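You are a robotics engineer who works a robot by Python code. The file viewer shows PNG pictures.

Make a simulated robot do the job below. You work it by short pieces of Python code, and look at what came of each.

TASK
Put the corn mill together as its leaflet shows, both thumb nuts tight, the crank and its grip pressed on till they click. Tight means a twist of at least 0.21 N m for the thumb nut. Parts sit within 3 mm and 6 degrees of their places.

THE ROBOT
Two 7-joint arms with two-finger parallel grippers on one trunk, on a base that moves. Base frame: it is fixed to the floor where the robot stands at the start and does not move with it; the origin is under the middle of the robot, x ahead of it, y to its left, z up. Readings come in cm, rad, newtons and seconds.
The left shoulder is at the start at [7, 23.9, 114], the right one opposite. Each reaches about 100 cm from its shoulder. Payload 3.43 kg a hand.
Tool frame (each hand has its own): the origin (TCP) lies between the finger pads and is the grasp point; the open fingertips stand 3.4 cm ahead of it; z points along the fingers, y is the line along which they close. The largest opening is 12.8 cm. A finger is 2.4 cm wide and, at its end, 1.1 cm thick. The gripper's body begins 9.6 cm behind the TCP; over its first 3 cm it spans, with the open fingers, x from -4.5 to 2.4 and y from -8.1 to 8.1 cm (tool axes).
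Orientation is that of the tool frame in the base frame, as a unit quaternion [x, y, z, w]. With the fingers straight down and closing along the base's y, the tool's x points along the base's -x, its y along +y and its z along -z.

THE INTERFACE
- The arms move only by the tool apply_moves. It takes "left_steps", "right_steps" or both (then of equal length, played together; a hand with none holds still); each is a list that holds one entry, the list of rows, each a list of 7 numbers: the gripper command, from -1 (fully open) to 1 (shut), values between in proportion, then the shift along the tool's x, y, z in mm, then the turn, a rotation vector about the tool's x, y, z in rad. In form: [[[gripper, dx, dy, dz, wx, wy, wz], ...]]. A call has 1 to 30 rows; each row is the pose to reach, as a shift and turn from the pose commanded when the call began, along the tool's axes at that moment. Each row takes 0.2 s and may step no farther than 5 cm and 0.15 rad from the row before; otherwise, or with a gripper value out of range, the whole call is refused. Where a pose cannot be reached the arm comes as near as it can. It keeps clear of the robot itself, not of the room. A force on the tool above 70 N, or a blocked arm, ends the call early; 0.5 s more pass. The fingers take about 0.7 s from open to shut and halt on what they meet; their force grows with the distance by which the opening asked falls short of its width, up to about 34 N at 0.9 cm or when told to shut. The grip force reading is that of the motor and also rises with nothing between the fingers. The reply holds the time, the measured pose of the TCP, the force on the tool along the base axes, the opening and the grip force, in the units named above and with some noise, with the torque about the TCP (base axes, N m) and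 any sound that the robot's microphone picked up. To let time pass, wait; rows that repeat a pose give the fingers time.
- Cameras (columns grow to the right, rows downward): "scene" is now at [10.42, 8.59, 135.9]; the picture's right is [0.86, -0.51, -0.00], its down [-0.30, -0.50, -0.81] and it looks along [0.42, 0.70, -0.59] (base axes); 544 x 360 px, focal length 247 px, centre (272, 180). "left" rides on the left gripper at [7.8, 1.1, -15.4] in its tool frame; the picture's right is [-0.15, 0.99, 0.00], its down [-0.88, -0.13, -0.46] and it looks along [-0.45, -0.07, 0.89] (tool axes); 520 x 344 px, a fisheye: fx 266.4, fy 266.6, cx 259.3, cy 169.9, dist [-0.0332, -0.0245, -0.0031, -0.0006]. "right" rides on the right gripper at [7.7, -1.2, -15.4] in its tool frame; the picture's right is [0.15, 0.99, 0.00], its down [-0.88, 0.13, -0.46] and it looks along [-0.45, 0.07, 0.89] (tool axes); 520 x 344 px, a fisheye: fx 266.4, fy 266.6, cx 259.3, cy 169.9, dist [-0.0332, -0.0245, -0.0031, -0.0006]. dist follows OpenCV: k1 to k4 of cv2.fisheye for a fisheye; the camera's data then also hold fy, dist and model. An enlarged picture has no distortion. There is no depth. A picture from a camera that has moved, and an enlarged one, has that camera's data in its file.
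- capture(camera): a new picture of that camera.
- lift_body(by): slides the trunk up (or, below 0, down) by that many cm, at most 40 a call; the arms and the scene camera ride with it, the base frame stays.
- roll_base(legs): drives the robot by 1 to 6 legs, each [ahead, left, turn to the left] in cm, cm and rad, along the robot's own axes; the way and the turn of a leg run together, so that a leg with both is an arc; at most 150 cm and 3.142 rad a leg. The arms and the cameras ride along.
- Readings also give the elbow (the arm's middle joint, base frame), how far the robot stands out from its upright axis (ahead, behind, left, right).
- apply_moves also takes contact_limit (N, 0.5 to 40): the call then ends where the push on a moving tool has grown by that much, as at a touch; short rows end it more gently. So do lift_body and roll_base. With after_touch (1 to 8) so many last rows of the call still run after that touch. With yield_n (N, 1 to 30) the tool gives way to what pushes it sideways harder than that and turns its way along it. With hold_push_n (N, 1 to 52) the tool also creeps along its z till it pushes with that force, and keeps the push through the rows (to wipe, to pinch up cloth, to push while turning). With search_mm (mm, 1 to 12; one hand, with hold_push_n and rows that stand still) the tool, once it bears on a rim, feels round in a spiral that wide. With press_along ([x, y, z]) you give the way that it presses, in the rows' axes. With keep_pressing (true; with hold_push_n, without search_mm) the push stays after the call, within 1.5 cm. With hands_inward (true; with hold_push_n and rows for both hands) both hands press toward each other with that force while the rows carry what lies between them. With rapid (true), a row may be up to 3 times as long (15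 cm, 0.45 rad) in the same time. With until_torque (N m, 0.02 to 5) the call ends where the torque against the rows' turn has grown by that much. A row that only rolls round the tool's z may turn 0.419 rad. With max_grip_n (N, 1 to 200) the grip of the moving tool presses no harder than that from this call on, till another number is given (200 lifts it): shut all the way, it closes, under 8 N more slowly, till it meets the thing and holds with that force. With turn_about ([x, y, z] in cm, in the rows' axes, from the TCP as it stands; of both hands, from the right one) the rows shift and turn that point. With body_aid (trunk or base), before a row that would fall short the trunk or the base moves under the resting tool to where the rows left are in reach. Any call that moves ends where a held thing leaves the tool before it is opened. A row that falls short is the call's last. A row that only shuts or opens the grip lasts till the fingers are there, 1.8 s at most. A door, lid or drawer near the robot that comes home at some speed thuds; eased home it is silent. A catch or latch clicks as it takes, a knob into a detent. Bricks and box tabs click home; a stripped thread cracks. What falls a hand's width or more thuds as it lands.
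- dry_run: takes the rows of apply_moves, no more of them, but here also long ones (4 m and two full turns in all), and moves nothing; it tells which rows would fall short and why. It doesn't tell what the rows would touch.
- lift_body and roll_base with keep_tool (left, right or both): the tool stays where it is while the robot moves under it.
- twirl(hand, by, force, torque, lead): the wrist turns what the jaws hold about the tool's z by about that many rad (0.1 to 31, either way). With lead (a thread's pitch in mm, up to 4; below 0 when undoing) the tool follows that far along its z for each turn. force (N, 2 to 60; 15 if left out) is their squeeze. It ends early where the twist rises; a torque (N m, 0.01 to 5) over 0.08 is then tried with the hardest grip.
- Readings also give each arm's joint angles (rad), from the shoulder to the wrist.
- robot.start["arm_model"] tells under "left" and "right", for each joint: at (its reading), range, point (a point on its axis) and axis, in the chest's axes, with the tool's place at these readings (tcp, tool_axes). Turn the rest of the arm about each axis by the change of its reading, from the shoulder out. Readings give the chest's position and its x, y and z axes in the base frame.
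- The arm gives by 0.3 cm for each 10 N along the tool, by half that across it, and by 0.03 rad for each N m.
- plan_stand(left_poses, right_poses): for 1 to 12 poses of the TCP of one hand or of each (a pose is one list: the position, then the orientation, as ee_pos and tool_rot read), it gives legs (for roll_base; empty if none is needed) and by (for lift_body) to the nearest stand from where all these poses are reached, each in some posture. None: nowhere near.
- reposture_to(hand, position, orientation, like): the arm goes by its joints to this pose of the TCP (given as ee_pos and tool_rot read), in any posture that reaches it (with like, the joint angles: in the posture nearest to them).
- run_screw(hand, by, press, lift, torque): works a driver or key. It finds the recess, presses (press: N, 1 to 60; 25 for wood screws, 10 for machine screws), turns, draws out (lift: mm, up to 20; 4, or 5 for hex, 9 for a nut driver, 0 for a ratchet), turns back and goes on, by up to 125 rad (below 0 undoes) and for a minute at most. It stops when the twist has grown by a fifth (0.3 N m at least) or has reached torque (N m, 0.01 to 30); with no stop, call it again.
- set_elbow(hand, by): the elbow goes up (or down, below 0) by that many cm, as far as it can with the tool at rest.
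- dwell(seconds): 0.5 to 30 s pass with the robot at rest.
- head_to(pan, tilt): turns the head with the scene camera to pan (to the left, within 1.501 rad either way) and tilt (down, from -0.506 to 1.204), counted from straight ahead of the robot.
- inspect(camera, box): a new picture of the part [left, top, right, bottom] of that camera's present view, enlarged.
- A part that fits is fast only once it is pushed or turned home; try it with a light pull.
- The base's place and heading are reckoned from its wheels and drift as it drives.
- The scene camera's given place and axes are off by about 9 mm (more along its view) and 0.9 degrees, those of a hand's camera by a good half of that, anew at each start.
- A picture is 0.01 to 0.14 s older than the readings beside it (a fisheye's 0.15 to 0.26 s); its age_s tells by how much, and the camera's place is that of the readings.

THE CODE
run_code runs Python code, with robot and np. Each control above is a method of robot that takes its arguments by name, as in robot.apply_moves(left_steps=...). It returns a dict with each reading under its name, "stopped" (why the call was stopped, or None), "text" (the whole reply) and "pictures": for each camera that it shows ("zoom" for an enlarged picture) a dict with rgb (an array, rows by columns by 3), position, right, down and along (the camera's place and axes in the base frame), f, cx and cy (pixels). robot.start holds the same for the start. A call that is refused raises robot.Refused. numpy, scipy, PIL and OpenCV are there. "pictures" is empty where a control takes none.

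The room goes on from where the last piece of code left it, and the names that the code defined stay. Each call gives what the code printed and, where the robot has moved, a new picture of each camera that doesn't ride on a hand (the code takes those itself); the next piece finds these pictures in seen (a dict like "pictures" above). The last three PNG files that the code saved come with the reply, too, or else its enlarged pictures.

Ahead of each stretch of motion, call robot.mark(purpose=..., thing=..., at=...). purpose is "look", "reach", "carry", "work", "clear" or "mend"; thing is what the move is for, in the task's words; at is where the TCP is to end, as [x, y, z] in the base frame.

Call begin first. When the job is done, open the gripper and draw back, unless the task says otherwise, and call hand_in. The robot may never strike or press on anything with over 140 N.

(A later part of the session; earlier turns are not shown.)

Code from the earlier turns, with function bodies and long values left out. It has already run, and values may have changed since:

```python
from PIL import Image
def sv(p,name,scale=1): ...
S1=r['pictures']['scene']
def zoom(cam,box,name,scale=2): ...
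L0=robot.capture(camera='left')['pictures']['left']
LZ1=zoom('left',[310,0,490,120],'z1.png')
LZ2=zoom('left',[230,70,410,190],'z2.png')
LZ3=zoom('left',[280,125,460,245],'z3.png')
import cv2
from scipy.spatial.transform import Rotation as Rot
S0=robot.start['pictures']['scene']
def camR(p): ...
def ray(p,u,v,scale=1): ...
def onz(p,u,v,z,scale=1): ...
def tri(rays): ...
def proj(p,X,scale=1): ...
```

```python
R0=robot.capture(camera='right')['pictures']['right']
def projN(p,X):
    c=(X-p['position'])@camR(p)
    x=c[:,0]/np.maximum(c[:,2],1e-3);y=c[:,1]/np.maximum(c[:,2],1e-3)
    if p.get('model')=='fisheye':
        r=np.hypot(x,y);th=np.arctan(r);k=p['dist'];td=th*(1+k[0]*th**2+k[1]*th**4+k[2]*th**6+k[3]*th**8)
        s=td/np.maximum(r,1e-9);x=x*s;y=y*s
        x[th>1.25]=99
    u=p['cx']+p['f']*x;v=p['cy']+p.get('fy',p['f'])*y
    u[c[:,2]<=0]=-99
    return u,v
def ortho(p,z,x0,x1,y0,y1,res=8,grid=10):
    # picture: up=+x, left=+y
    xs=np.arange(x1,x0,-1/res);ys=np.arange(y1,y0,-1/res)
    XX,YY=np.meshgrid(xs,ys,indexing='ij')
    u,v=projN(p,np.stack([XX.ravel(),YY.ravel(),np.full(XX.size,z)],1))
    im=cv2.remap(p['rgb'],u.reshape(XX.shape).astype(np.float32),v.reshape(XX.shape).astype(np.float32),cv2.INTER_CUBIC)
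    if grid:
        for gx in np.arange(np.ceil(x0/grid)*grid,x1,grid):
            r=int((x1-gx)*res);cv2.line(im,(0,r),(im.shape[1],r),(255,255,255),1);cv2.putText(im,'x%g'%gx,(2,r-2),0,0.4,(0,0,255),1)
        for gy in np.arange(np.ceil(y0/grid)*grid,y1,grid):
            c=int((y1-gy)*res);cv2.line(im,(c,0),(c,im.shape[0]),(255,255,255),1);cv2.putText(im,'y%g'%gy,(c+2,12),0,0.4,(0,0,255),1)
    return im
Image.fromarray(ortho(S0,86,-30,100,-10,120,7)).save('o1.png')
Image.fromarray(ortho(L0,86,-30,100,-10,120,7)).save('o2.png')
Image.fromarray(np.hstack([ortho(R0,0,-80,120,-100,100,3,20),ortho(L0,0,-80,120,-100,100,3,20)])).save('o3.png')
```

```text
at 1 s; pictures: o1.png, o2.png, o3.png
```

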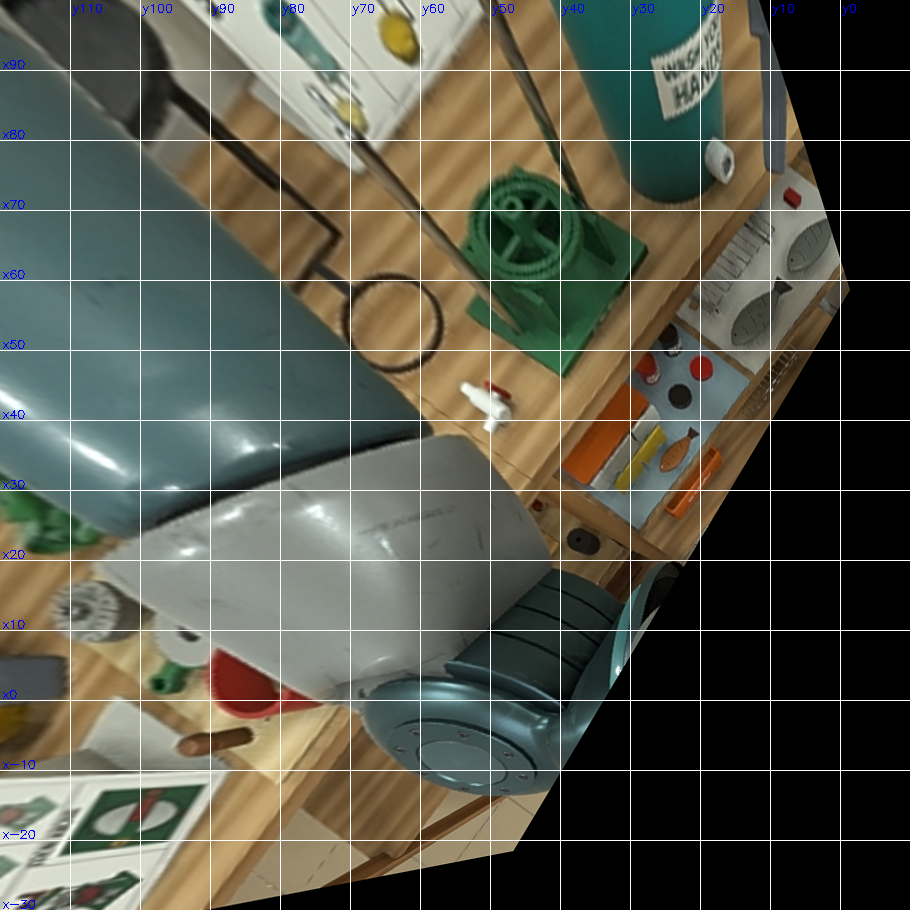

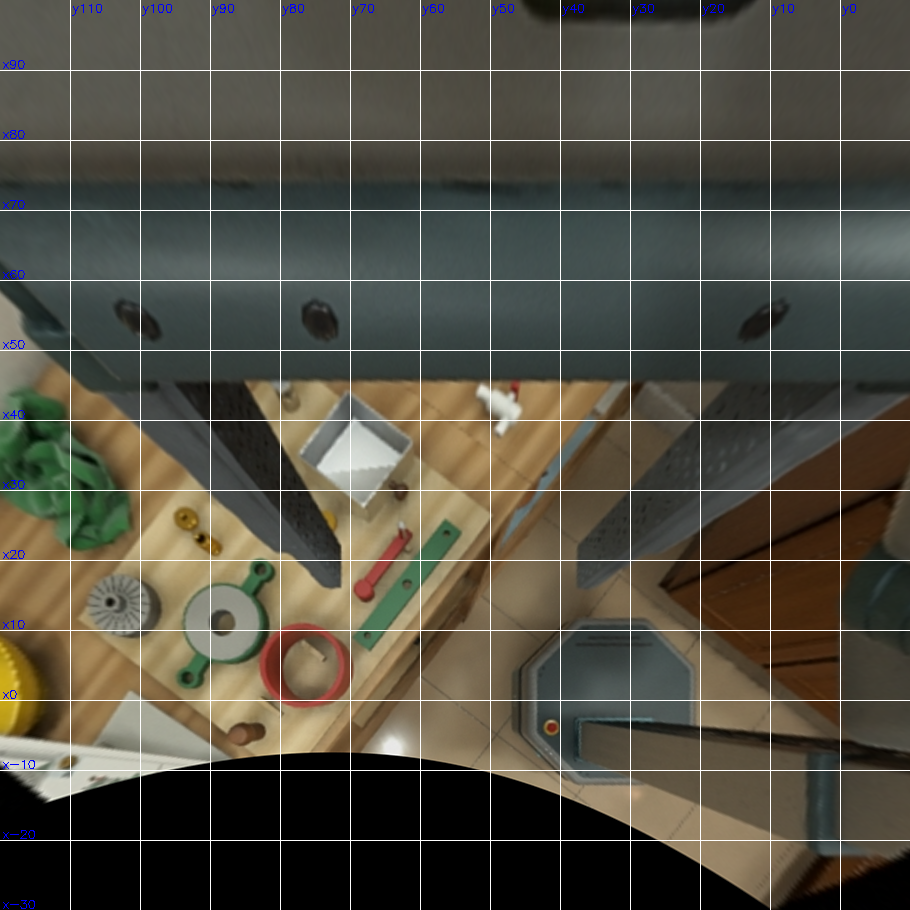

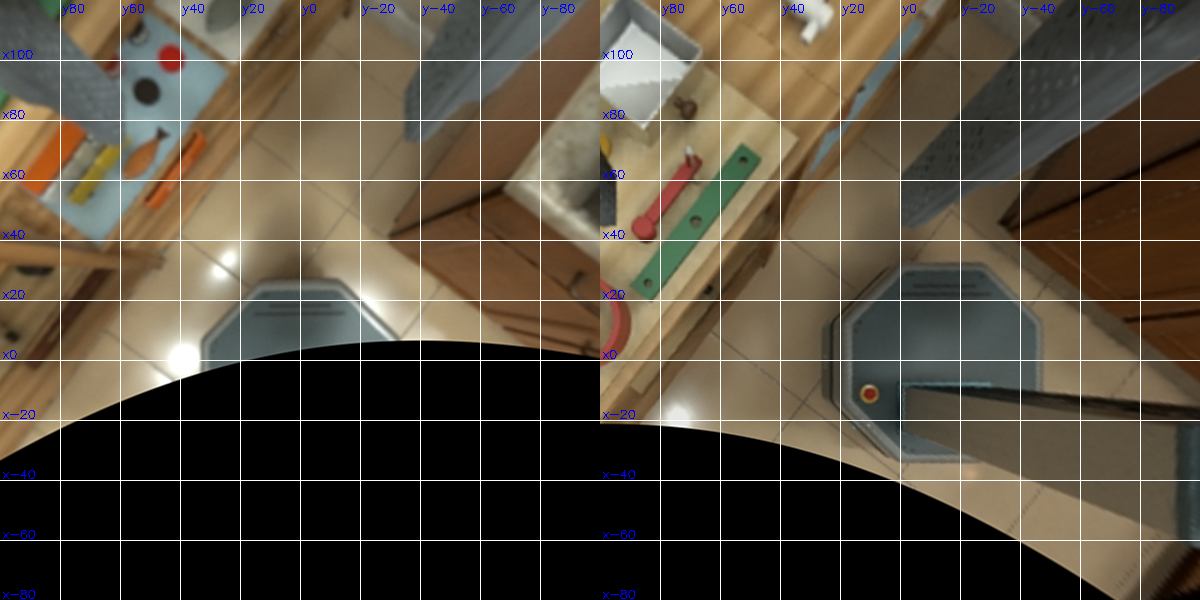

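```python
a=onz(LZ2,46,824,86.5,2);b=onz(LZ1,177,631,86.5,2);print(a,b,np.arctan2(*(a-b)[[1,0]])+np.pi/2)
th=0.905
f=np.array([np.cos(th),np.sin(th)]);l=np.array([-np.sin(th),np.cos(th)])
D=16*f-3*l
V=np.array([[np.sin(th),-(1-np.cos(th))],[1-np.cos(th),np.sin(th)]])/th
al=np.linalg.solve(V,D);print(al)
e=D+7.85*f+57.1*l
robot.mark(purpose='reach',thing='corn mill parts',at=[float(e[0]),float(e[1]),118.4])
r=robot.roll_base(legs=[[float(al[0]),float(al[1]),th+0.003]])
print(r['text'])
robot.mark(purpose='look',thing='corn mill parts',at=[float(e[0]),float(e[1]),118.4])
r=robot.head_to(pan=0.2,tilt=0.72)
r=robot.capture(camera='scene'); S2=r['pictures']['scene']; sv(S2,'s.png',2)
```

```text
[26.35 49.98 86.5 ] [-11.17  78.77  86.5 ] 0.9163002297632523
[16.25  4.45]
time_s: 4.7
left_ee_pos: [-29.04, 51.27, 118.23]
left_tool_rot: [-0.447, 0.895, -0.001, -0.001]
left_contact_force: [-0.5, 0.1, 0.4]
left_torque: [0.0, -0.01, 0.0]
left_gripper_width: 12.8
left_gripper_force: 0.1
left_joint angles: [2.22, 0.349, 0.85, 2.136, 0.826, 1.58, 0.428]
left_elbow: [1.64, 64.78, 139.8]
right_ee_pos: [32.17, 40.7, 119.76]
right_tool_rot: [-0.448, 0.894, -0.001, -0.001]
right_contact_force: [0.3, 0.8, -0.9]
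right_torque: [-0.01, 0.0, -0.01]
right_gripper_width: 12.8
right_gripper_force: 0.0
right_joint angles: [2.358, 0.265, -1.557, 1.962, -0.785, 1.491, -1.473]
right_elbow: [59.64, 21.11, 143.63]
trunk travel left (down, up): [-62.0, 32.0]
robot x, y, heading: [12.25, 10.19, 0.922]
stands out: [45.5, 29.9, 65.2, 37.7]
chest position: [12.07, 11.03, 113.82]
chest axes: [[0.5998, 0.8001, -0.0026], [-0.8001, 0.5998, -0.0012], [0.0006, 0.0028, 1.0]]
head pan, tilt: [1.497, 0.55]
at 7 s; pictures: scene, s.png
```

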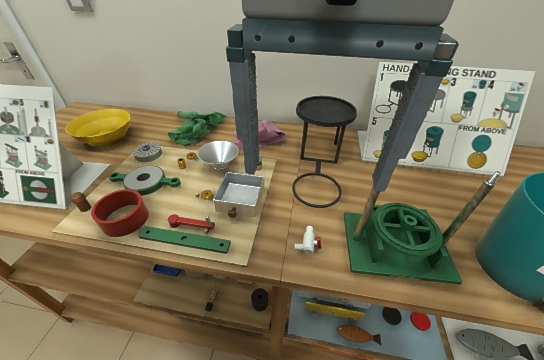

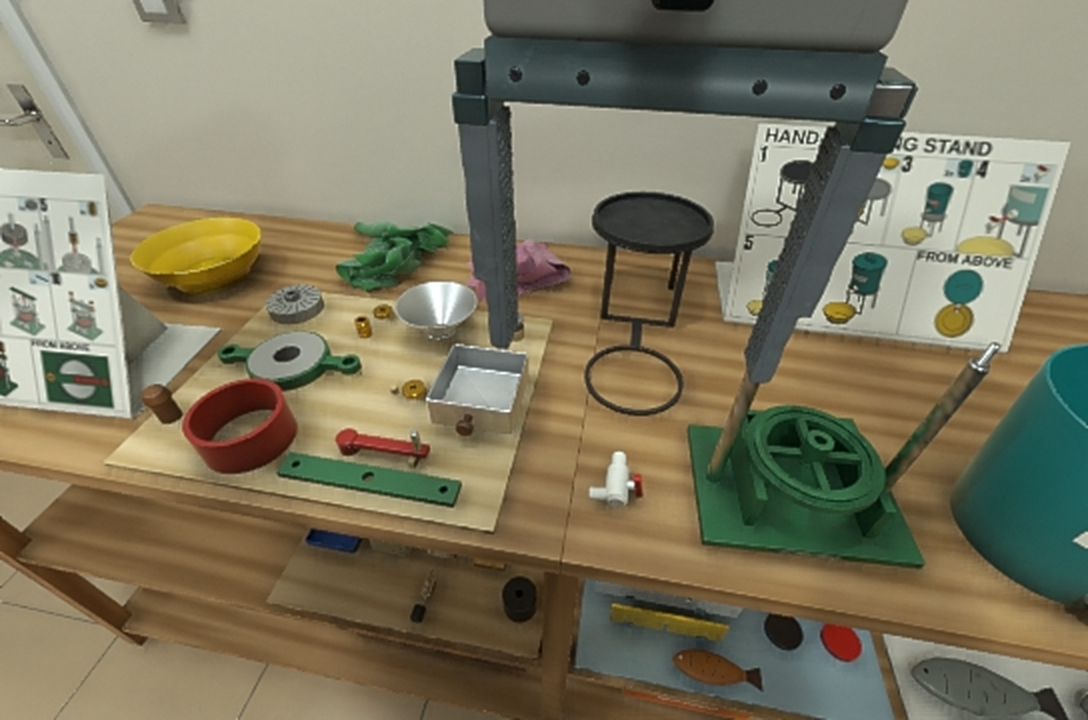

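```python
H=0.927; O=np.array([12.25,10.19,0.]); RW=Rot.from_euler('z',H).as_matrix()
def toW(X): return RW.T@(np.array(X,float)-O)
def toB(X): return RW@np.array(X,float)+O
def picW(p):
    q=dict(p); q['position']=toW(p['position'])
    for k in('right','down','along'): q[k]=RW.T@np.array(p[k])
    return q
PICS={}
def snap(cam,name,box=None,scale=2):
    if box is None:
        r=robot.capture(camera=cam); p=r['pictures'][cam]
    else:
        r=robot.inspect(camera=cam,box=[float(b) for b in box]); p=r['pictures']['zoom']
    q=picW(p); q['cam']=cam; q['r']={k:v for k,v in r.items() if k!='pictures'}; PICS[name]=q
    if scale: sv(q,name+'.png',scale)
    return q
q=snap('scene','a0',None,0); print(q['r'].keys(), q['position'])
snap('scene','a1',[335,165,505,290]);snap('scene','a2',[190,135,290,225]);snap('scene','a3',[135,195,240,260]);
snap('scene','a4',[65,160,185,240],0);snap('scene','a5',[125,135,205,180],0);
```

```text
dict_keys(['stopped', 'text', 'taken']) [ 14.79   2.55 134.96]
at 7 s; pictures: a1.png, a2.png, a3.png
```

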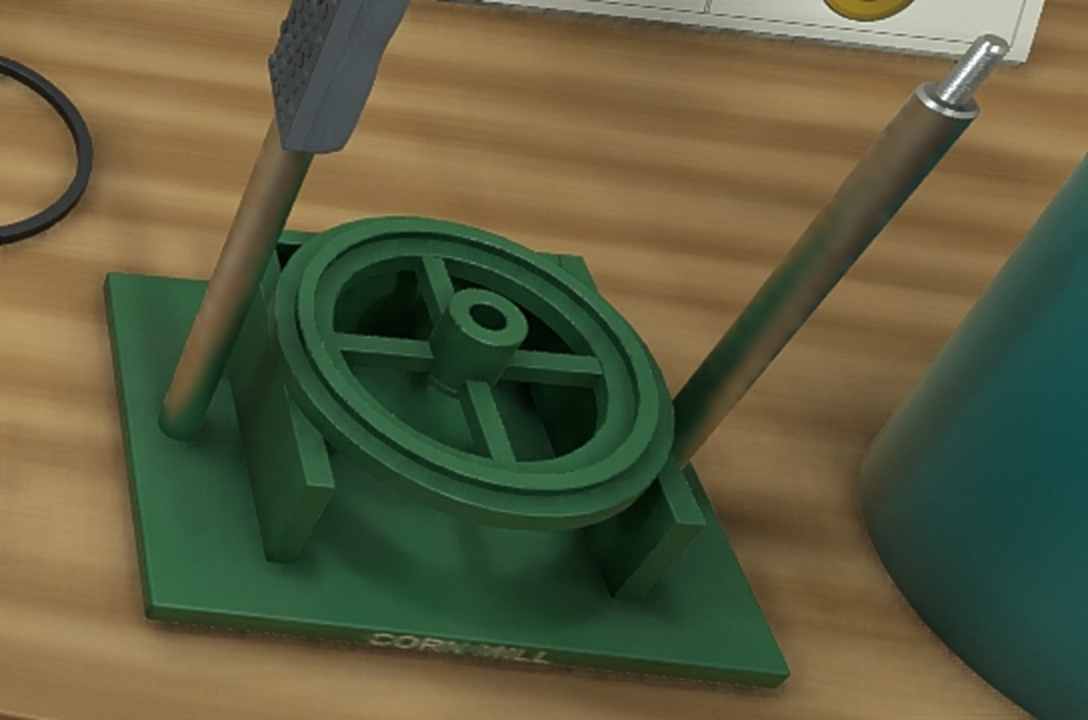

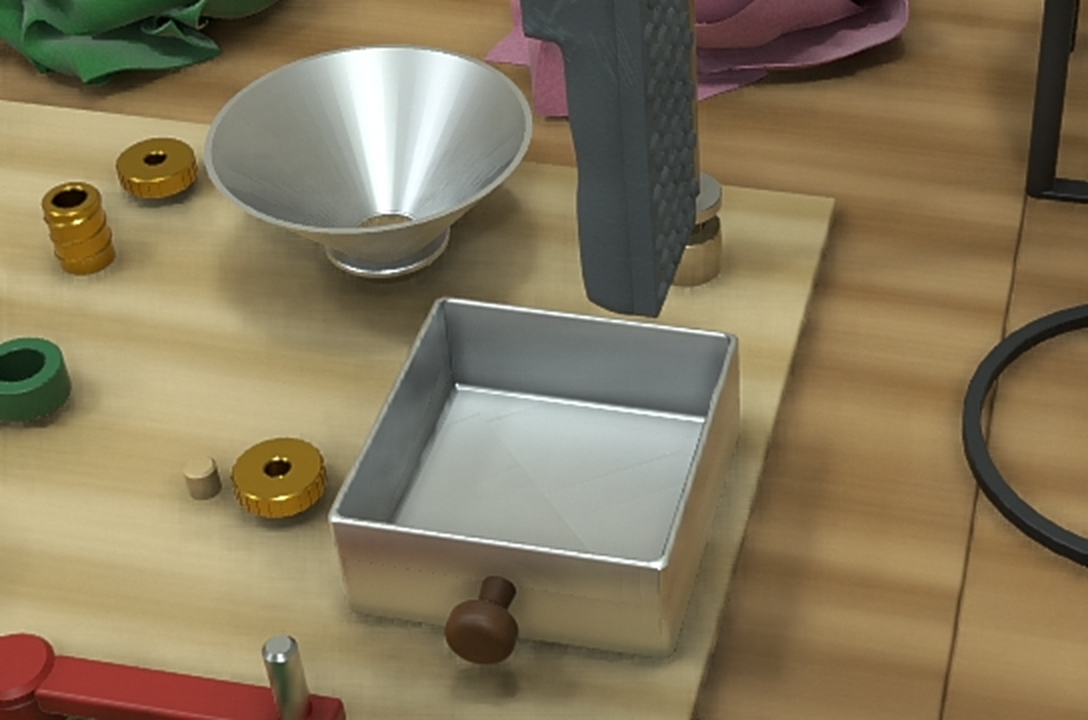

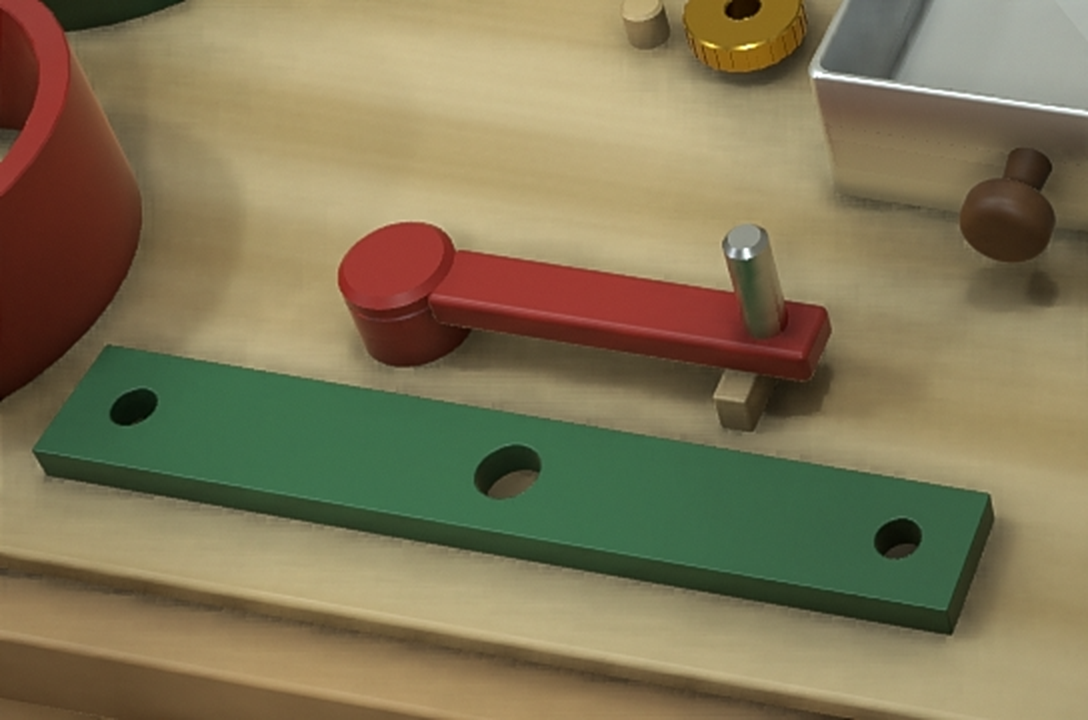

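```python
sv(PICS['a4'],'a4.png',2);sv(PICS['a5'],'a5.png',2);snap('left','a7',None,0);snap('right','a6');
```

```text
at 7 s; pictures: a4.png, a5.png, a6.png
```

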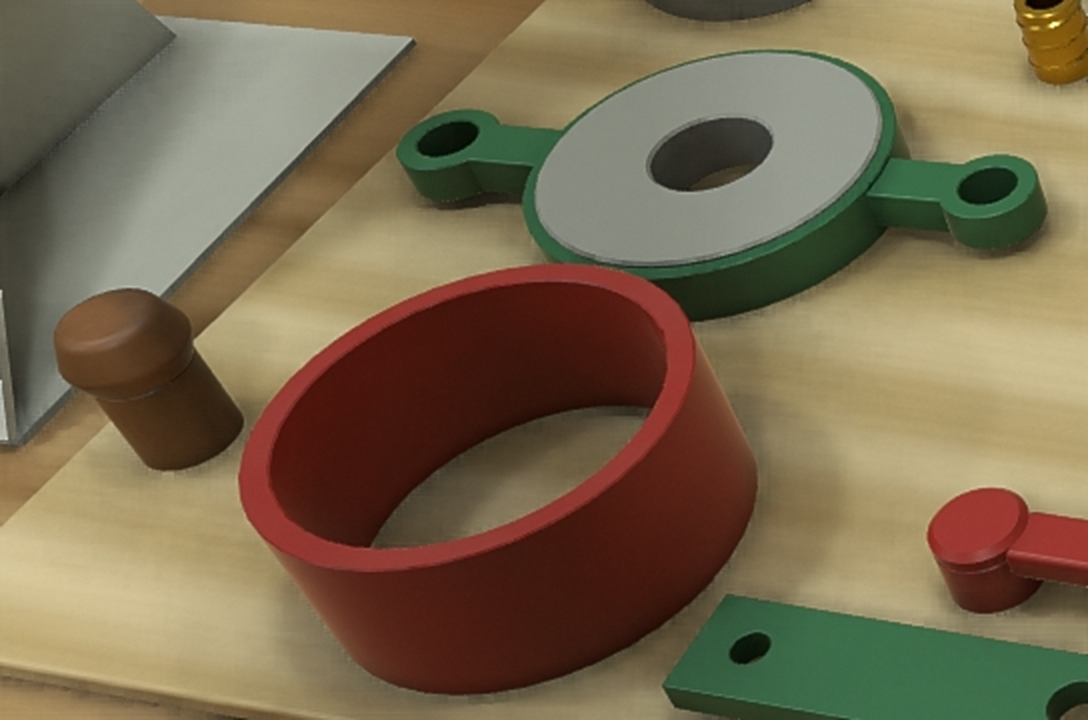

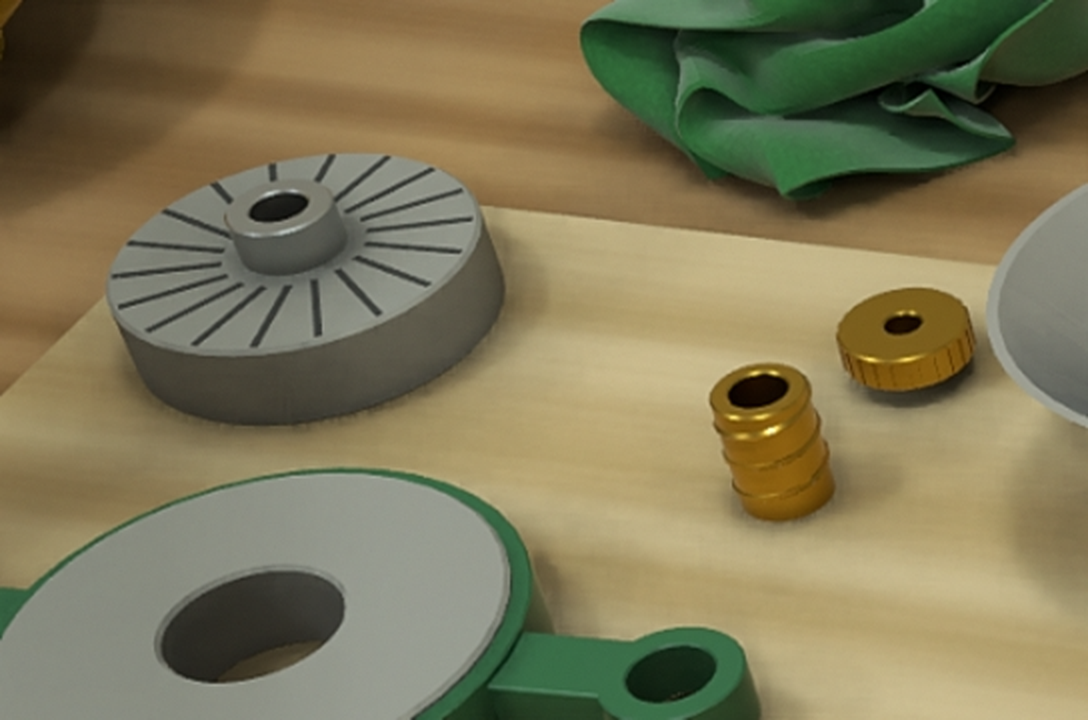

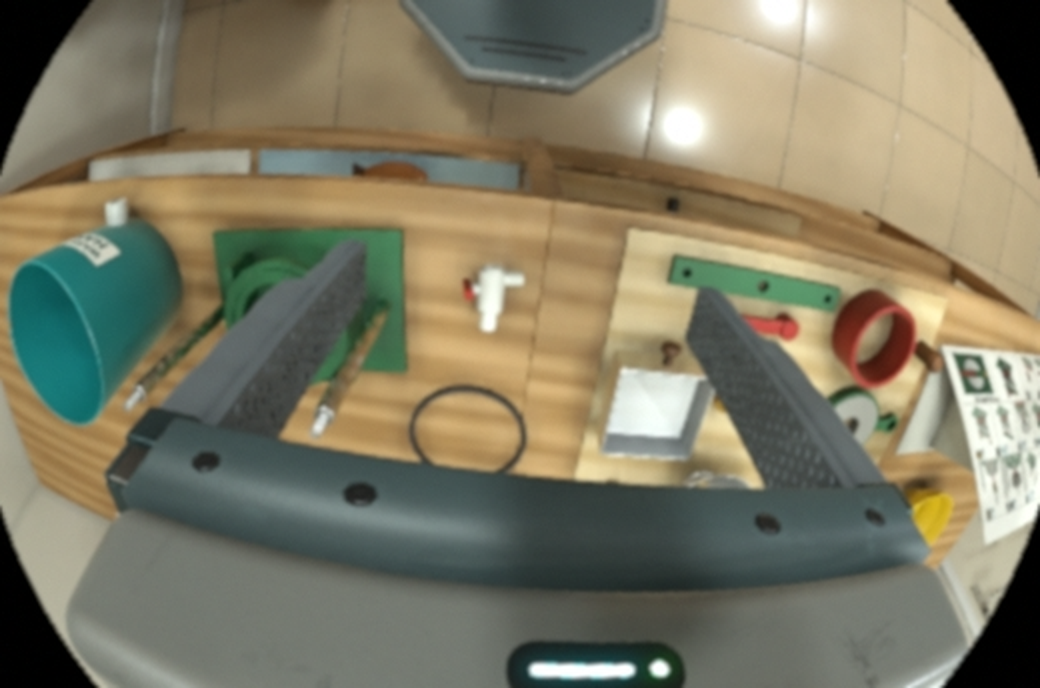

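```python
for n,b in (('b1',[55,95,215,230]),('b2',[290,110,425,240])):
    q=snap('right',n,b); print(q['f'],q['cx'],q['cy'],q['position'],q['r']['text'])
sv(PICS['a7'],'a7.png',2)
```

```text
578.6 617.1 284.0 [ 28.65   1.32 135.18] 2.17 times; it has an f, cx and cy of its own
805.6 -93.3 239.9 [ 28.65   1.32 135.18] 3.02 times; it has an f, cx and cy of its own
at 7 s; pictures: b1.png, b2.png, a7.png
```

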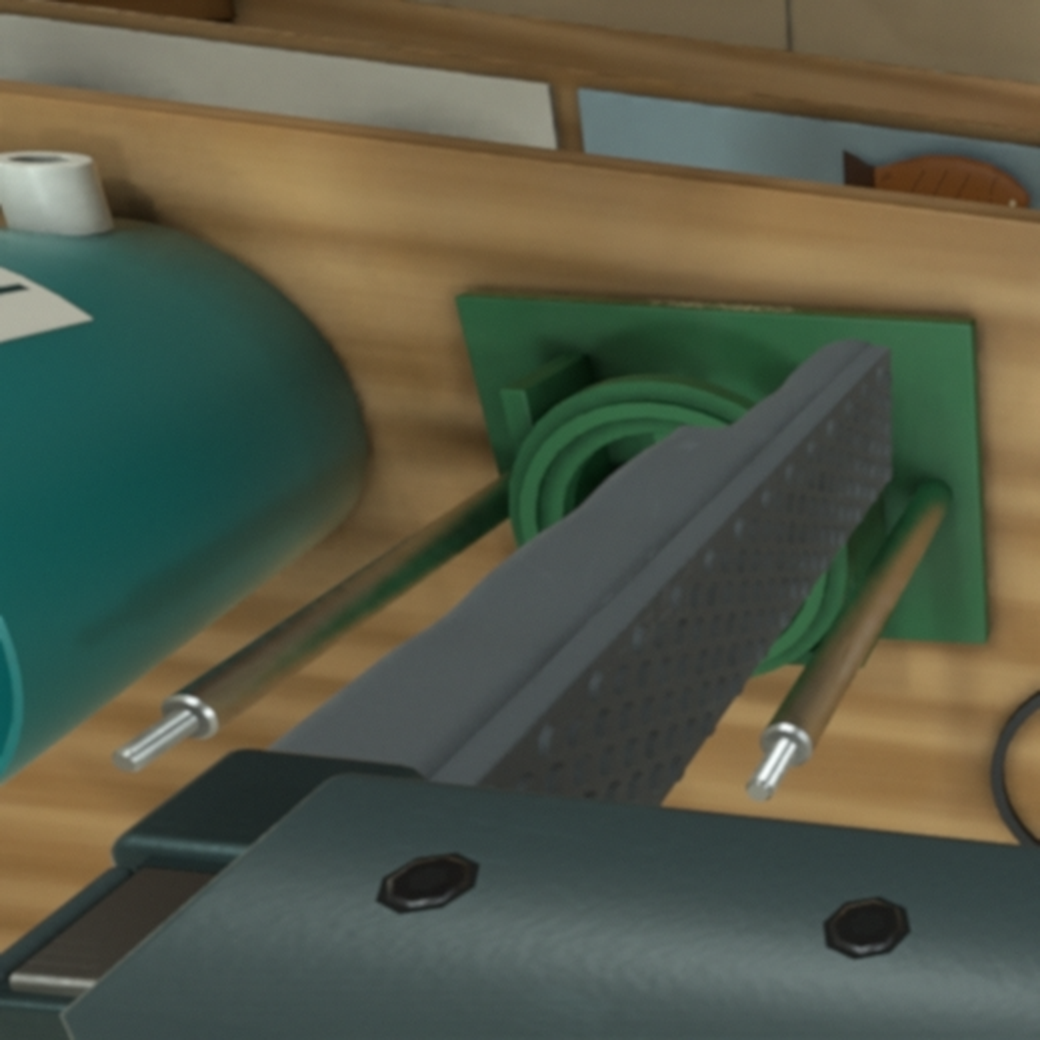

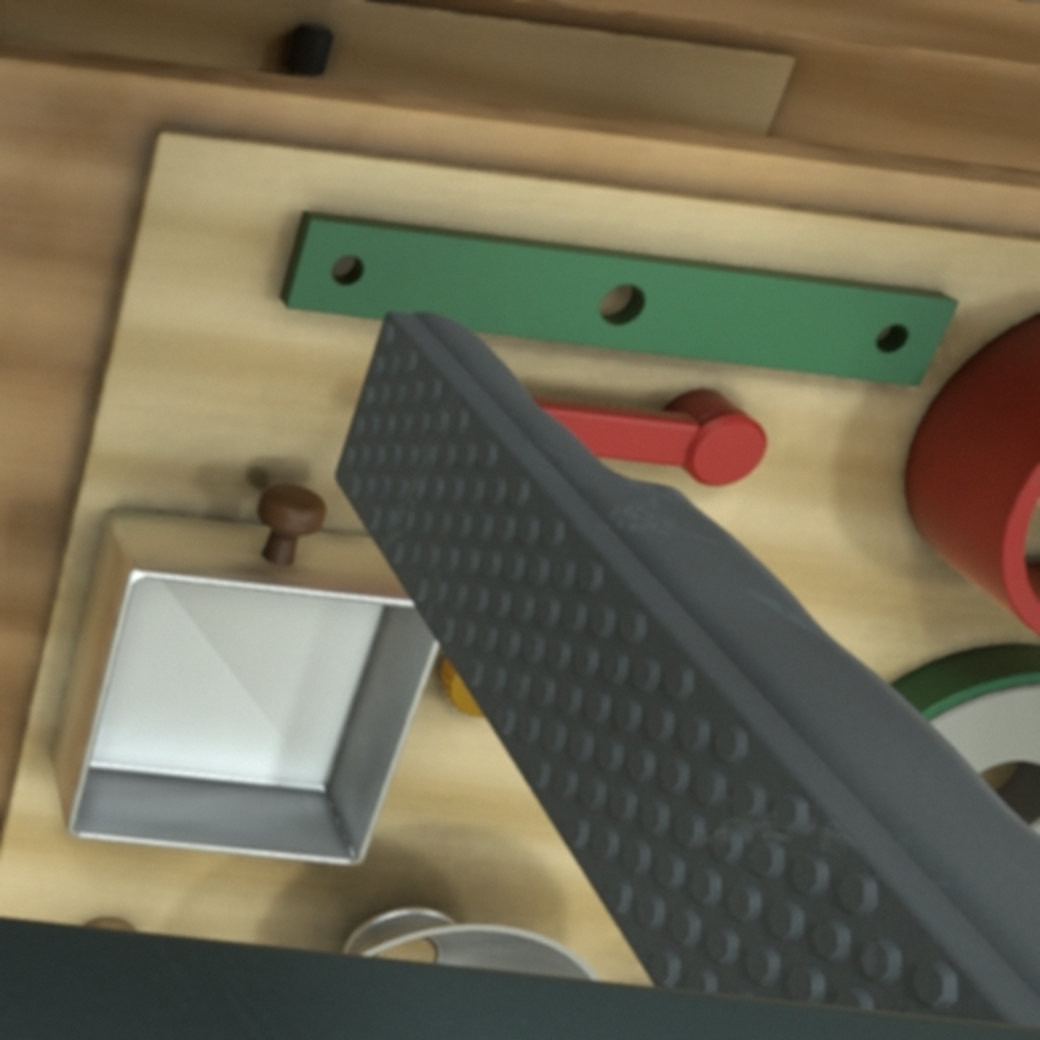

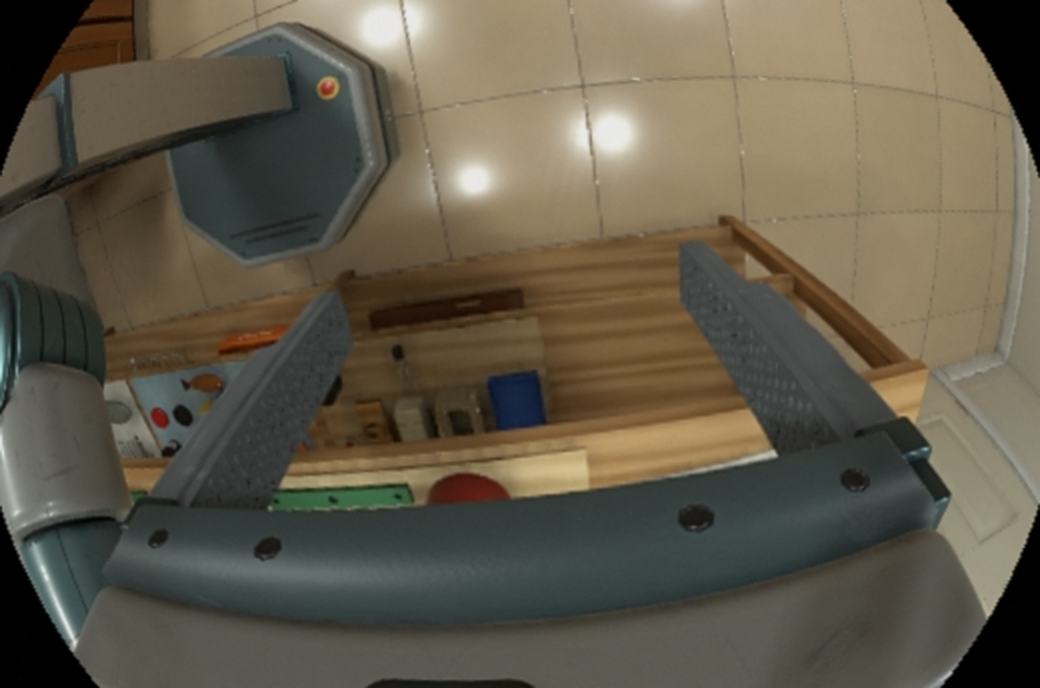

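```python
for n,p in (('LZ1',LZ1),('LZ2',LZ2),('LZ3',LZ3)):
    PICS[n]=picW(p);PICS[n]['cam']='left';PICS[n]['pre']=True
OBS={}
def ob(pic,**kw):
    for k,v in kw.items(): OBS.setdefault(k,{})[pic]=v
ob('a1',pRtip=(991,46),pRsh=(947,100),plFL=(147,606),plFR=(791,675),plBL=(107,272),hub=(487,317))
ob('b1',pRtip=(128,760),pRsh=(190,717),plFL=(972,323),plFR=(457,297),plBL=(987,643),pLtip=(760,790),pLsh=(787,745))
ob('a2',dFR=(665,568),dFL=(331,519),dBL=(442,297),dBR=(738,335),nut1=(278,467),nut2=(155,158),worm=(71,197),bdBR=(835,199))
ob('b2',dFR=(134,571),dBR=(70,835),dBL=(360,864),brR=(347,270),brM=(623,304),brL=(892,338),ckH=(728,449),bdFR=(159,133),brFL=(957,301),brBL=(920,385),brFR=(311,218),brBR=(287,306))
ob('a3',brR=(898,538),brM=(507,472),brL=(133,407),ckH=(396,261),ckP=(744,238),brFL=(33,450),brBL=(108,345),brFR=(949,611),brBR=(991,493),dFL=(811,73))
ob('LZ2',brR=(188,748),brM=(307,563),brL=(447,348),ckH=(472,523),ckP=(346,755),bdFR=(46,824),brFL=(439,284),brBL=(509,328),brFR=(139,763),brBR=(201,795),dFL=(480,796),dFR=(331,991),dBL=(697,912),earR=(859,543))
ob('LZ3',earR=(517,246),worm=(696,310),nut2=(737,363),dFL=(195,462),dFR=(68,626),dBL=(378,560),dBR=(245,709),stone=(671,50),brL=(167,82),brM=(49,265),ckH=(188,232),ckP=(82,427))
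ob('a4',earR=(987,185),earL=(447,138),stone=(710,154))
ob('a5',burr=(278,207),worm=(758,390),nut2=(902,322),earR=(671,674),stone=(251,625))
ob('LZ1',earL=(349,839),stone=(267,955),burr=(456,964))
for k,o in OBS.items():
    if len(o)>1: print(k,*tri([ray(PICS[n],*uv,2) for n,uv in o.items()]),list(o))
```

```text
pRtip [ 52.55 -26.96 108.89] [0.39, 0.39] ['a1', 'b1']
pRsh [ 52.37 -26.76 106.96] [0.41, 0.41] ['a1', 'b1']
plFL [42.52 -7.7  88.72] [0.21, 0.21] ['a1', 'b1']
plFR [ 44.86 -29.1   87.79] [0.38, 0.38] ['a1', 'b1']
plBL [56.98 -6.25 89.67] [0.29, 0.29] ['a1', 'b1']
dFR [52.27 14.47 92.35] [0.22, 0.43, 0.23, 0.15] ['a2', 'b2', 'LZ2', 'LZ3']
dFL [52.46 24.55 92.24] [0.19, 0.19, 0.2, 0.18] ['a2', 'a3', 'LZ2', 'LZ3']
dBL [62.03 24.56 92.98] [0.16, 0.5, 0.29, 0.23] ['a2', 'b2', 'LZ2', 'LZ3']
dBR [62.14 14.61 92.8 ] [0.26, 0.34, 0.19] ['a2', 'b2', 'LZ3']
nut2 [70.46 39.11 90.74] [0.21, 0.41, 0.2] ['a2', 'LZ3', 'a5']
worm [66.02 39.98 91.99] [0.19, 0.43, 0.24] ['a2', 'LZ3', 'a5']
brR [42.91 19.6  88.73] [0.33, 0.09, 0.3] ['b2', 'a3', 'LZ2']
brM [42.95 28.29 88.82] [0.57, 0.19, 0.37, 0.38] ['b2', 'a3', 'LZ2', 'LZ3']
brL [42.94 36.98 88.89] [0.72, 0.33, 0.53, 0.51] ['b2', 'a3', 'LZ2', 'LZ3']
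ckH [46.76 32.55 90.25] [0.69, 0.15, 0.42, 0.43] ['b2', 'a3', 'LZ2', 'LZ3']
bdFR [39.82 13.28 87.64] [0.25, 0.25] ['b2', 'LZ2']
brFL [41.39 38.54 88.74] [0.58, 0.18, 0.73] ['b2', 'a3', 'LZ2']
brBL [44.15 38.49 88.95] [0.59, 0.16, 0.74] ['b2', 'a3', 'LZ2']
brFR [41.54 18.05 88.61] [0.37, 0.13, 0.33] ['b2', 'a3', 'LZ2']
brBR [44.32 18.06 88.81] [0.38, 0.13, 0.34] ['b2', 'a3', 'LZ2']
ckP [47.1  23.81 92.82] [0.23, 0.12, 0.11] ['a3', 'LZ2', 'LZ3']
earR [58.86 38.52 90.53] [0.39, 0.34, 0.37, 0.37] ['LZ2', 'LZ3', 'a4', 'a5']
stone [58.09 47.   91.08] [0.52, 0.5, 0.47, 0.44] ['LZ3', 'a4', 'a5', 'LZ1']
earL [57.21 55.3  91.05] [0.55, 0.55] ['a4', 'LZ1']
burr [68.94 52.56 93.32] [0.51, 0.51] ['a5', 'LZ1']
at 7 s; pictures: none, as the robot has not moved
```

```python
from scipy.spatial.transform import Slerp
from scipy.optimize import least_squares
RD=np.diag([-1.,1,-1])
def ori(az=0,tilt=0,roll=0):
    return Rot.from_euler('z',az,degrees=True).as_matrix()@Rot.from_euler('y',-tilt,degrees=True).as_matrix()@RD@Rot.from_euler('z',roll,degrees=True).as_matrix()
ST={'r':None}; GR={'left':-1.0,'right':-1.0}; LOG=[]
def upd(r):
    if 'left_ee_pos' in r: ST['r']=r; LOG.append({k:v for k,v in r.items() if k!='pictures'})
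    return r
def pose(h='left',r=None):
    r=r or ST['r']; return toW(r[h+'_ee_pos']), RW.T@Rot.from_quat(r[h+'_tool_rot']).as_matrix()
def gw(w): return float(np.clip(1-2*w/12.8,-1,1))
def show(h='left',r=None):
    r=r or ST['r'];p,R=pose(h,r)
    e=Rot.from_matrix(R@RD).as_euler('ZYX',degrees=True)
    known=('time_s','left_','right_','trunk travel','robot x','stands out','chest','head pan')
    extra=[l for l in r['text'].split('\n') if not l.startswith(known)]
    print(h,'t',r['time_s'],'p',p,'az/tilt/side %.2f %.2f %.2f'%(e[0],-e[1],e[2]),'F',RW.T@np.array(r[h+'_contact_force']),'T',np.round(RW.T@np.array(r[h+'_torque']),3),'w',r[h+'_gripper_width'],'gf',r[h+'_gripper_force'],'\n   q',r[h+'_joint angles'],'elb',toW(r[h+'_elbow']),'chest z',r['chest position'][2],'stopped',r['stopped'],extra)
def path(p0,R0,wps,vmax=4.0,wmax=0.12,rnd=3.0,nmin=2,ease=True):
    P=[np.array(p0,float)]+[np.array(w[0],float) for w in wps]
    Rs=[R0]
    for w in wps: Rs.append(w[1] if w[1] is not None else Rs[-1])
    L=[max(np.linalg.norm(P[i+1]-P[i]),Rot.from_matrix(Rs[i].T@Rs[i+1]).magnitude()*vmax/wmax,1e-4) for i in range(len(P)-1)]
    s=np.r_[0,np.cumsum(L)];P=np.array(P);sl=Slerp(s,Rot.from_matrix(np.array(Rs)))
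    lin=lambda t:np.array([np.interp(t,s,P[:,k]) for k in range(3)])
    def pos(t):
        for i in range(1,len(s)-1):
            d=min(rnd,L[i-1]/2,L[i]/2)
            if d>0 and abs(t-s[i])<d:
                u=(t-s[i]+d)/(2*d);return (1-u)**2*lin(s[i]-d)+2*u*(1-u)*P[i]+u*u*lin(s[i]+d)
        return lin(t)
    n=nmin
    while True:
        v=np.array([min(1,(i+1)/3,(n-i)/3) for i in range(n)]) if ease else np.ones(n)
        if v.sum()*vmax>=s[-1]:break
        n+=1
    T=np.minimum(np.cumsum(v)/v.sum()*s[-1],s[-1])
    return [(pos(t),sl(t).as_matrix(),int(min(np.searchsorted(s,t-1e-9)-1,len(wps)-1))) for t in T]
def mkrows(h,wps,g=None,**kw):
    p0,R0=pose(h);rows=[]
    for p,R,i in path(p0,R0,wps,**kw):
        gg=wps[i][2] if len(wps[i])>2 else (GR[h] if g is None else g)
        rows.append([float(gg)]+[float(x) for x in R0.T@(p-p0)*10]+[float(x) for x in Rot.from_matrix(R0.T@R).as_rotvec()])
    return rows
PK=('vmax','wmax','rnd','nmin','ease')
def go(wps,g=None,h='left',hold=0,quiet=False,**kw):
    rows=mkrows(h,wps,g,**{k:kw.pop(k) for k in PK if k in kw}); rows+= [rows[-1]]*hold
    assert len(rows)<=30,len(rows)
    r=upd(robot.apply_moves(**{h+'_steps':[rows]},**kw));GR[h]=rows[-1][0]
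    if not quiet: show(h)
    return r
def dry(wps,h='left',**kw):
    rows=mkrows(h,wps,None,**kw);r=robot.dry_run(**{h+'_steps':[rows]});print(len(rows),'rows:',r['text']);return r
def mark(purpose,thing,at): robot.mark(purpose=purpose,thing=thing,at=[float(x) for x in toB(at)])
def poseB(p,R): return [float(x) for x in toB(p)]+[float(x) for x in Rot.from_matrix(RW@R).as_quat()]
upd(robot.dwell(seconds=0.5));show();show('right')
Robs=ori(62,38)
cam=np.array([33,-62,126.]);pobs=cam-Robs@np.array([7.7,-1.2,-15.4]);print(pobs,'look',Robs@np.array([-.45,.07,.89]),(np.array([51.5,-18,104])-cam)/np.linalg.norm(np.array([51.5,-18,104])-cam))
dry([((36,-25,123),ori(30,15)),(pobs,Robs)],'right')
dry([((35,42,114),ori()),((53.6,19.5,100),None)])
ps=[((53.6,19.5,92),ori()),((37,-20,93),ori(6)),((70,16,106),ori()),((51.5,-18,116),ori()),((68,52.5,91),ori(6,35)),((50,-18,118),ori(6,35)),((50,-18,98),ori(6,35)),((70.5,39,91),ori()),((52.5,-27,111),ori(0)),((52.5,-27,124),ori(0)),((45,55,94),ori(0))]
print(robot.plan_stand(left_poses=[poseB(*x) for x in ps])['text'])
```

```text
left t 7.1 p [  8.11  57.7  118.21] az/tilt/side -0.03 -0.15 -0.05 F [ 0.3 -0.9  0.2] T [ 0.01 -0.    0.  ] w 12.8 gf 0.0 
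   q [2.22, 0.349, 0.852, 2.135, 0.826, 1.58, 0.428] elb [ 37.29  41.25 139.8 ] chest z 113.82 stopped None []
right t 7.1 p [ 36.38   2.4  119.75] az/tilt/side 0.12 -0.15 -0.05 F [ 0.42 -0.56  0.2 ] T [-0.01  0.02  0.  ] w 12.8 gf 0.0 
   q [2.358, 0.264, -1.557, 1.962, -0.785, 1.491, -1.473] elb [ 37.18 -31.35 143.63] chest z 113.82 stopped None []
[ 39.24 -47.71 118.61] look [ 0.36  0.83 -0.42] [ 0.35  0.84 -0.42]
15 rows: right hand would fall short: row 13, 14, 15 (row 13: joint 6, 7 at its end (1 is at the shoulder); short by 3.6 cm and 0.105 rad; another posture of the arm reaches the last pose; with body_aid the robot looks for a place from which the rows are in reach)
18 rows: left hand would fall short: row 10, 11, 12, 13, 14, 15, 16, 17, 18 (row 10: the arm would meet the other arm; short by 2.1 cm and 0.0 rad; another posture of the arm reaches the last pose; with body_aid the robot looks for a place from which the rows are in reach)
legs: [[0.0, 0.0, -0.524]]
by: 20.0
at 7 s; pictures: scene
```

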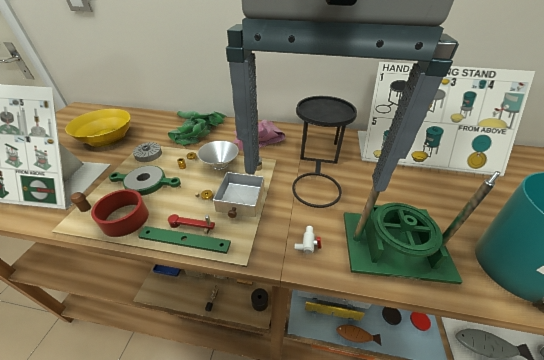

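```python
AM=robot.start['arm_model']
def fk(h,q,chest=None,full=False):
    m=AM[h];R=np.eye(3);t=np.zeros(3);pts=[]
    for i in range(7):
        a=np.array(m['axis'][i]);p=np.array(m['point'][i]);pts.append(R@p+t)
        Ri=Rot.from_rotvec(a*(q[i]-m['at'][i])).as_matrix();t=R@(p-Ri@p)+t;R=R@Ri
    P=R@np.array(m['tcp'])+t;Rt=R@np.array(m['tool_axes']).T
    r=ST['r'];C=RW.T@np.array(r['chest axes']).T;c=toW(r['chest position'])
    if chest is not None: c=c+np.array(chest[:3]); C=Rot.from_euler('z',chest[3] if len(chest)>3 else 0).as_matrix()@C
    if full: return C@P+c,C@Rt,np.array([C@x+c for x in pts])
    return C@P+c,C@Rt
print(fk('left',ST['r']['left_joint angles']))
def ik(h,p,R,q0,chest=None,wq=0.05):
    rg=np.array(AM[h]['range'])
    def res(q):
        P,Rt=fk(h,q,chest);return np.r_[P-np.array(p),30*Rot.from_matrix(Rt.T@R).as_rotvec(),wq*(q-q0)]
    s=least_squares(res,np.clip(q0,rg[:,0]+.03,rg[:,1]-.03),bounds=(rg[:,0]+.02,rg[:,1]-.02),max_nfev=60)
    return s.x,float(np.linalg.norm(s.fun[:6]))
for x in ps:
    print(x[0],robot.plan_stand(left_poses=[poseB(*x)])['text'].replace('\n',' '))
for ch in ((0,0,0),(0,0,15)):
  q=np.array(ST['r']['left_joint angles']);print(ch)
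  for x in [((35,42,114),ori())]+ps:
    q,e=ik('left',*x,q,ch);print(x[0],q,round(e,2),fk('left',q,ch,True)[2][3])
```

```text
(array([  7.74,  57.52, 118.28]), array([[-1., -0.,  0.],
       [-0.,  1., -0.],
       [-0., -0., -1.]]))
(53.6, 19.5, 92) legs: [] by: 0.0
(37, -20, 93) legs: [] by: 0.0
(70, 16, 106) legs: [[7.5, 0.0, 0.0]] by: 0.0
(51.5, -18, 116) legs: [[0.0, 0.0, -0.262]] by: 0.0
(68, 52.5, 91) legs: [] by: 0.0
(50, -18, 118) legs: [] by: 20.0
(50, -18, 98) legs: [] by: 0.0
(70.5, 39, 91) legs: [[7.5, 0.0, 0.0]] by: 0.0
(52.5, -27, 111) legs: [[7.5, -7.5, 0.0]] by: 10.0
(52.5, -27, 124) legs: [[7.5, -7.5, 0.0]] by: 20.0
(45, 55, 94) legs: [] by: 0.0
(0, 0, 0)
(35, 42, 114) [ 1.73 -0.29  0.93  2.23  0.99  1.99  1.03] 0.0 [ 48.26  14.88 122.36]
(53.6, 19.5, 92) [ 1.5  -0.38  1.45  1.45  1.61  1.99  2.07] 19.15 [ 48.14  11.53 111.3 ]
(37, -20, 93) [ 1.48 -0.38  2.55  0.05  1.02  1.87  2.98] 41.49 [ 47.26  10.22 107.35]
(70, 16, 106) [ 2.21 -0.38  2.55  1.12  0.74  1.39  2.81] 3.52 [ 41.26  10.22 135.91]
(51.5, -18, 116) [ 2.09 -0.38  2.55  0.29  1.01  1.99  2.98] 28.67 [ 43.75  10.22 131.48]
(68, 52.5, 91) [ 1.88 -0.14  2.07  1.75  2.02  1.07  1.43] 0.0 [ 48.53  21.39 125.35]
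(50, -18, 118) [ 2.88 -0.38  2.55  2.49  1.56  1.34  1.46] 41.43 [ 20.15  10.21 152.28]
(50, -18, 98) [ 2.32 -0.38  2.55  2.49  1.91  1.49  1.08] 41.08 [ 38.63  10.22 139.51]
(70.5, 39, 91) [ 1.79 -0.3   1.96  1.31  1.27  1.32  2.21] 0.0 [ 48.28  14.6  121.93]
(52.5, -27, 111) [ 1.89 -0.38  2.55  0.05  1.08  1.92  2.98] 33.15 [ 46.53  10.22 123.86]
(52.5, -27, 124) [ 2.15 -0.38  2.55  0.15  1.11  1.99  2.98] 32.0 [ 42.51  10.22 133.86]
(45, 55, 94) [2.2  0.02 2.14 1.96 1.06 0.88 1.55] 0.0 [ 42.83  27.89 137.69]
(0, 0, 15)
(35, 42, 114) [ 1.6  -0.38  1.28  2.43  1.32  1.74  1.07] 0.0 [ 48.17  11.56 131.04]
(53.6, 19.5, 92) [ 1.92 -0.38  2.55  1.85  1.41  0.87  1.91] 8.52 [ 46.19  10.22 140.13]
(37, -20, 93) [ 1.79 -0.38  2.55  2.49  1.86  1.51  1.14] 41.97 [ 47.32  10.22 135.  ]
(70, 16, 106) [ 2.   -0.38  2.55  1.18  0.84  1.17  2.73] 4.67 [ 45.13  10.22 143.27]
(51.5, -18, 116) [ 1.75 -0.38  2.55  0.13  0.97  1.9   2.98] 30.0 [ 47.54  10.22 133.3 ]
(68, 52.5, 91) [ 1.5  -0.15  2.    1.64  2.35  1.14  1.43] 0.0 [ 49.85  20.82 124.66]
(50, -18, 118) [ 2.48 -0.38  2.55  2.49  1.8   1.43  1.19] 41.09 [ 34.3   10.22 159.04]
(50, -18, 98) [ 1.88 -0.38  2.55  2.49  2.2   1.72  0.81] 41.29 [ 46.61  10.22 138.54]
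(70.5, 39, 91) [ 1.5  -0.29  1.87  1.23  1.53  1.25  2.2 ] 0.0 [ 49.    15.08 125.01]
(52.5, -27, 111) [ 1.59 -0.38  2.55  0.05  1.09  1.72  2.98] 32.88 [ 47.73  10.22 126.87]
(52.5, -27, 124) [ 1.85 -0.38  2.55  0.05  1.08  1.9   2.98] 33.23 [ 46.9   10.22 137.29]
(45, 55, 94) [ 1.69 -0.05  2.02  1.92  1.61  1.11  1.3 ] 0.0 [ 50.03  25.15 132.67]
at 7 s; pictures: scene
```

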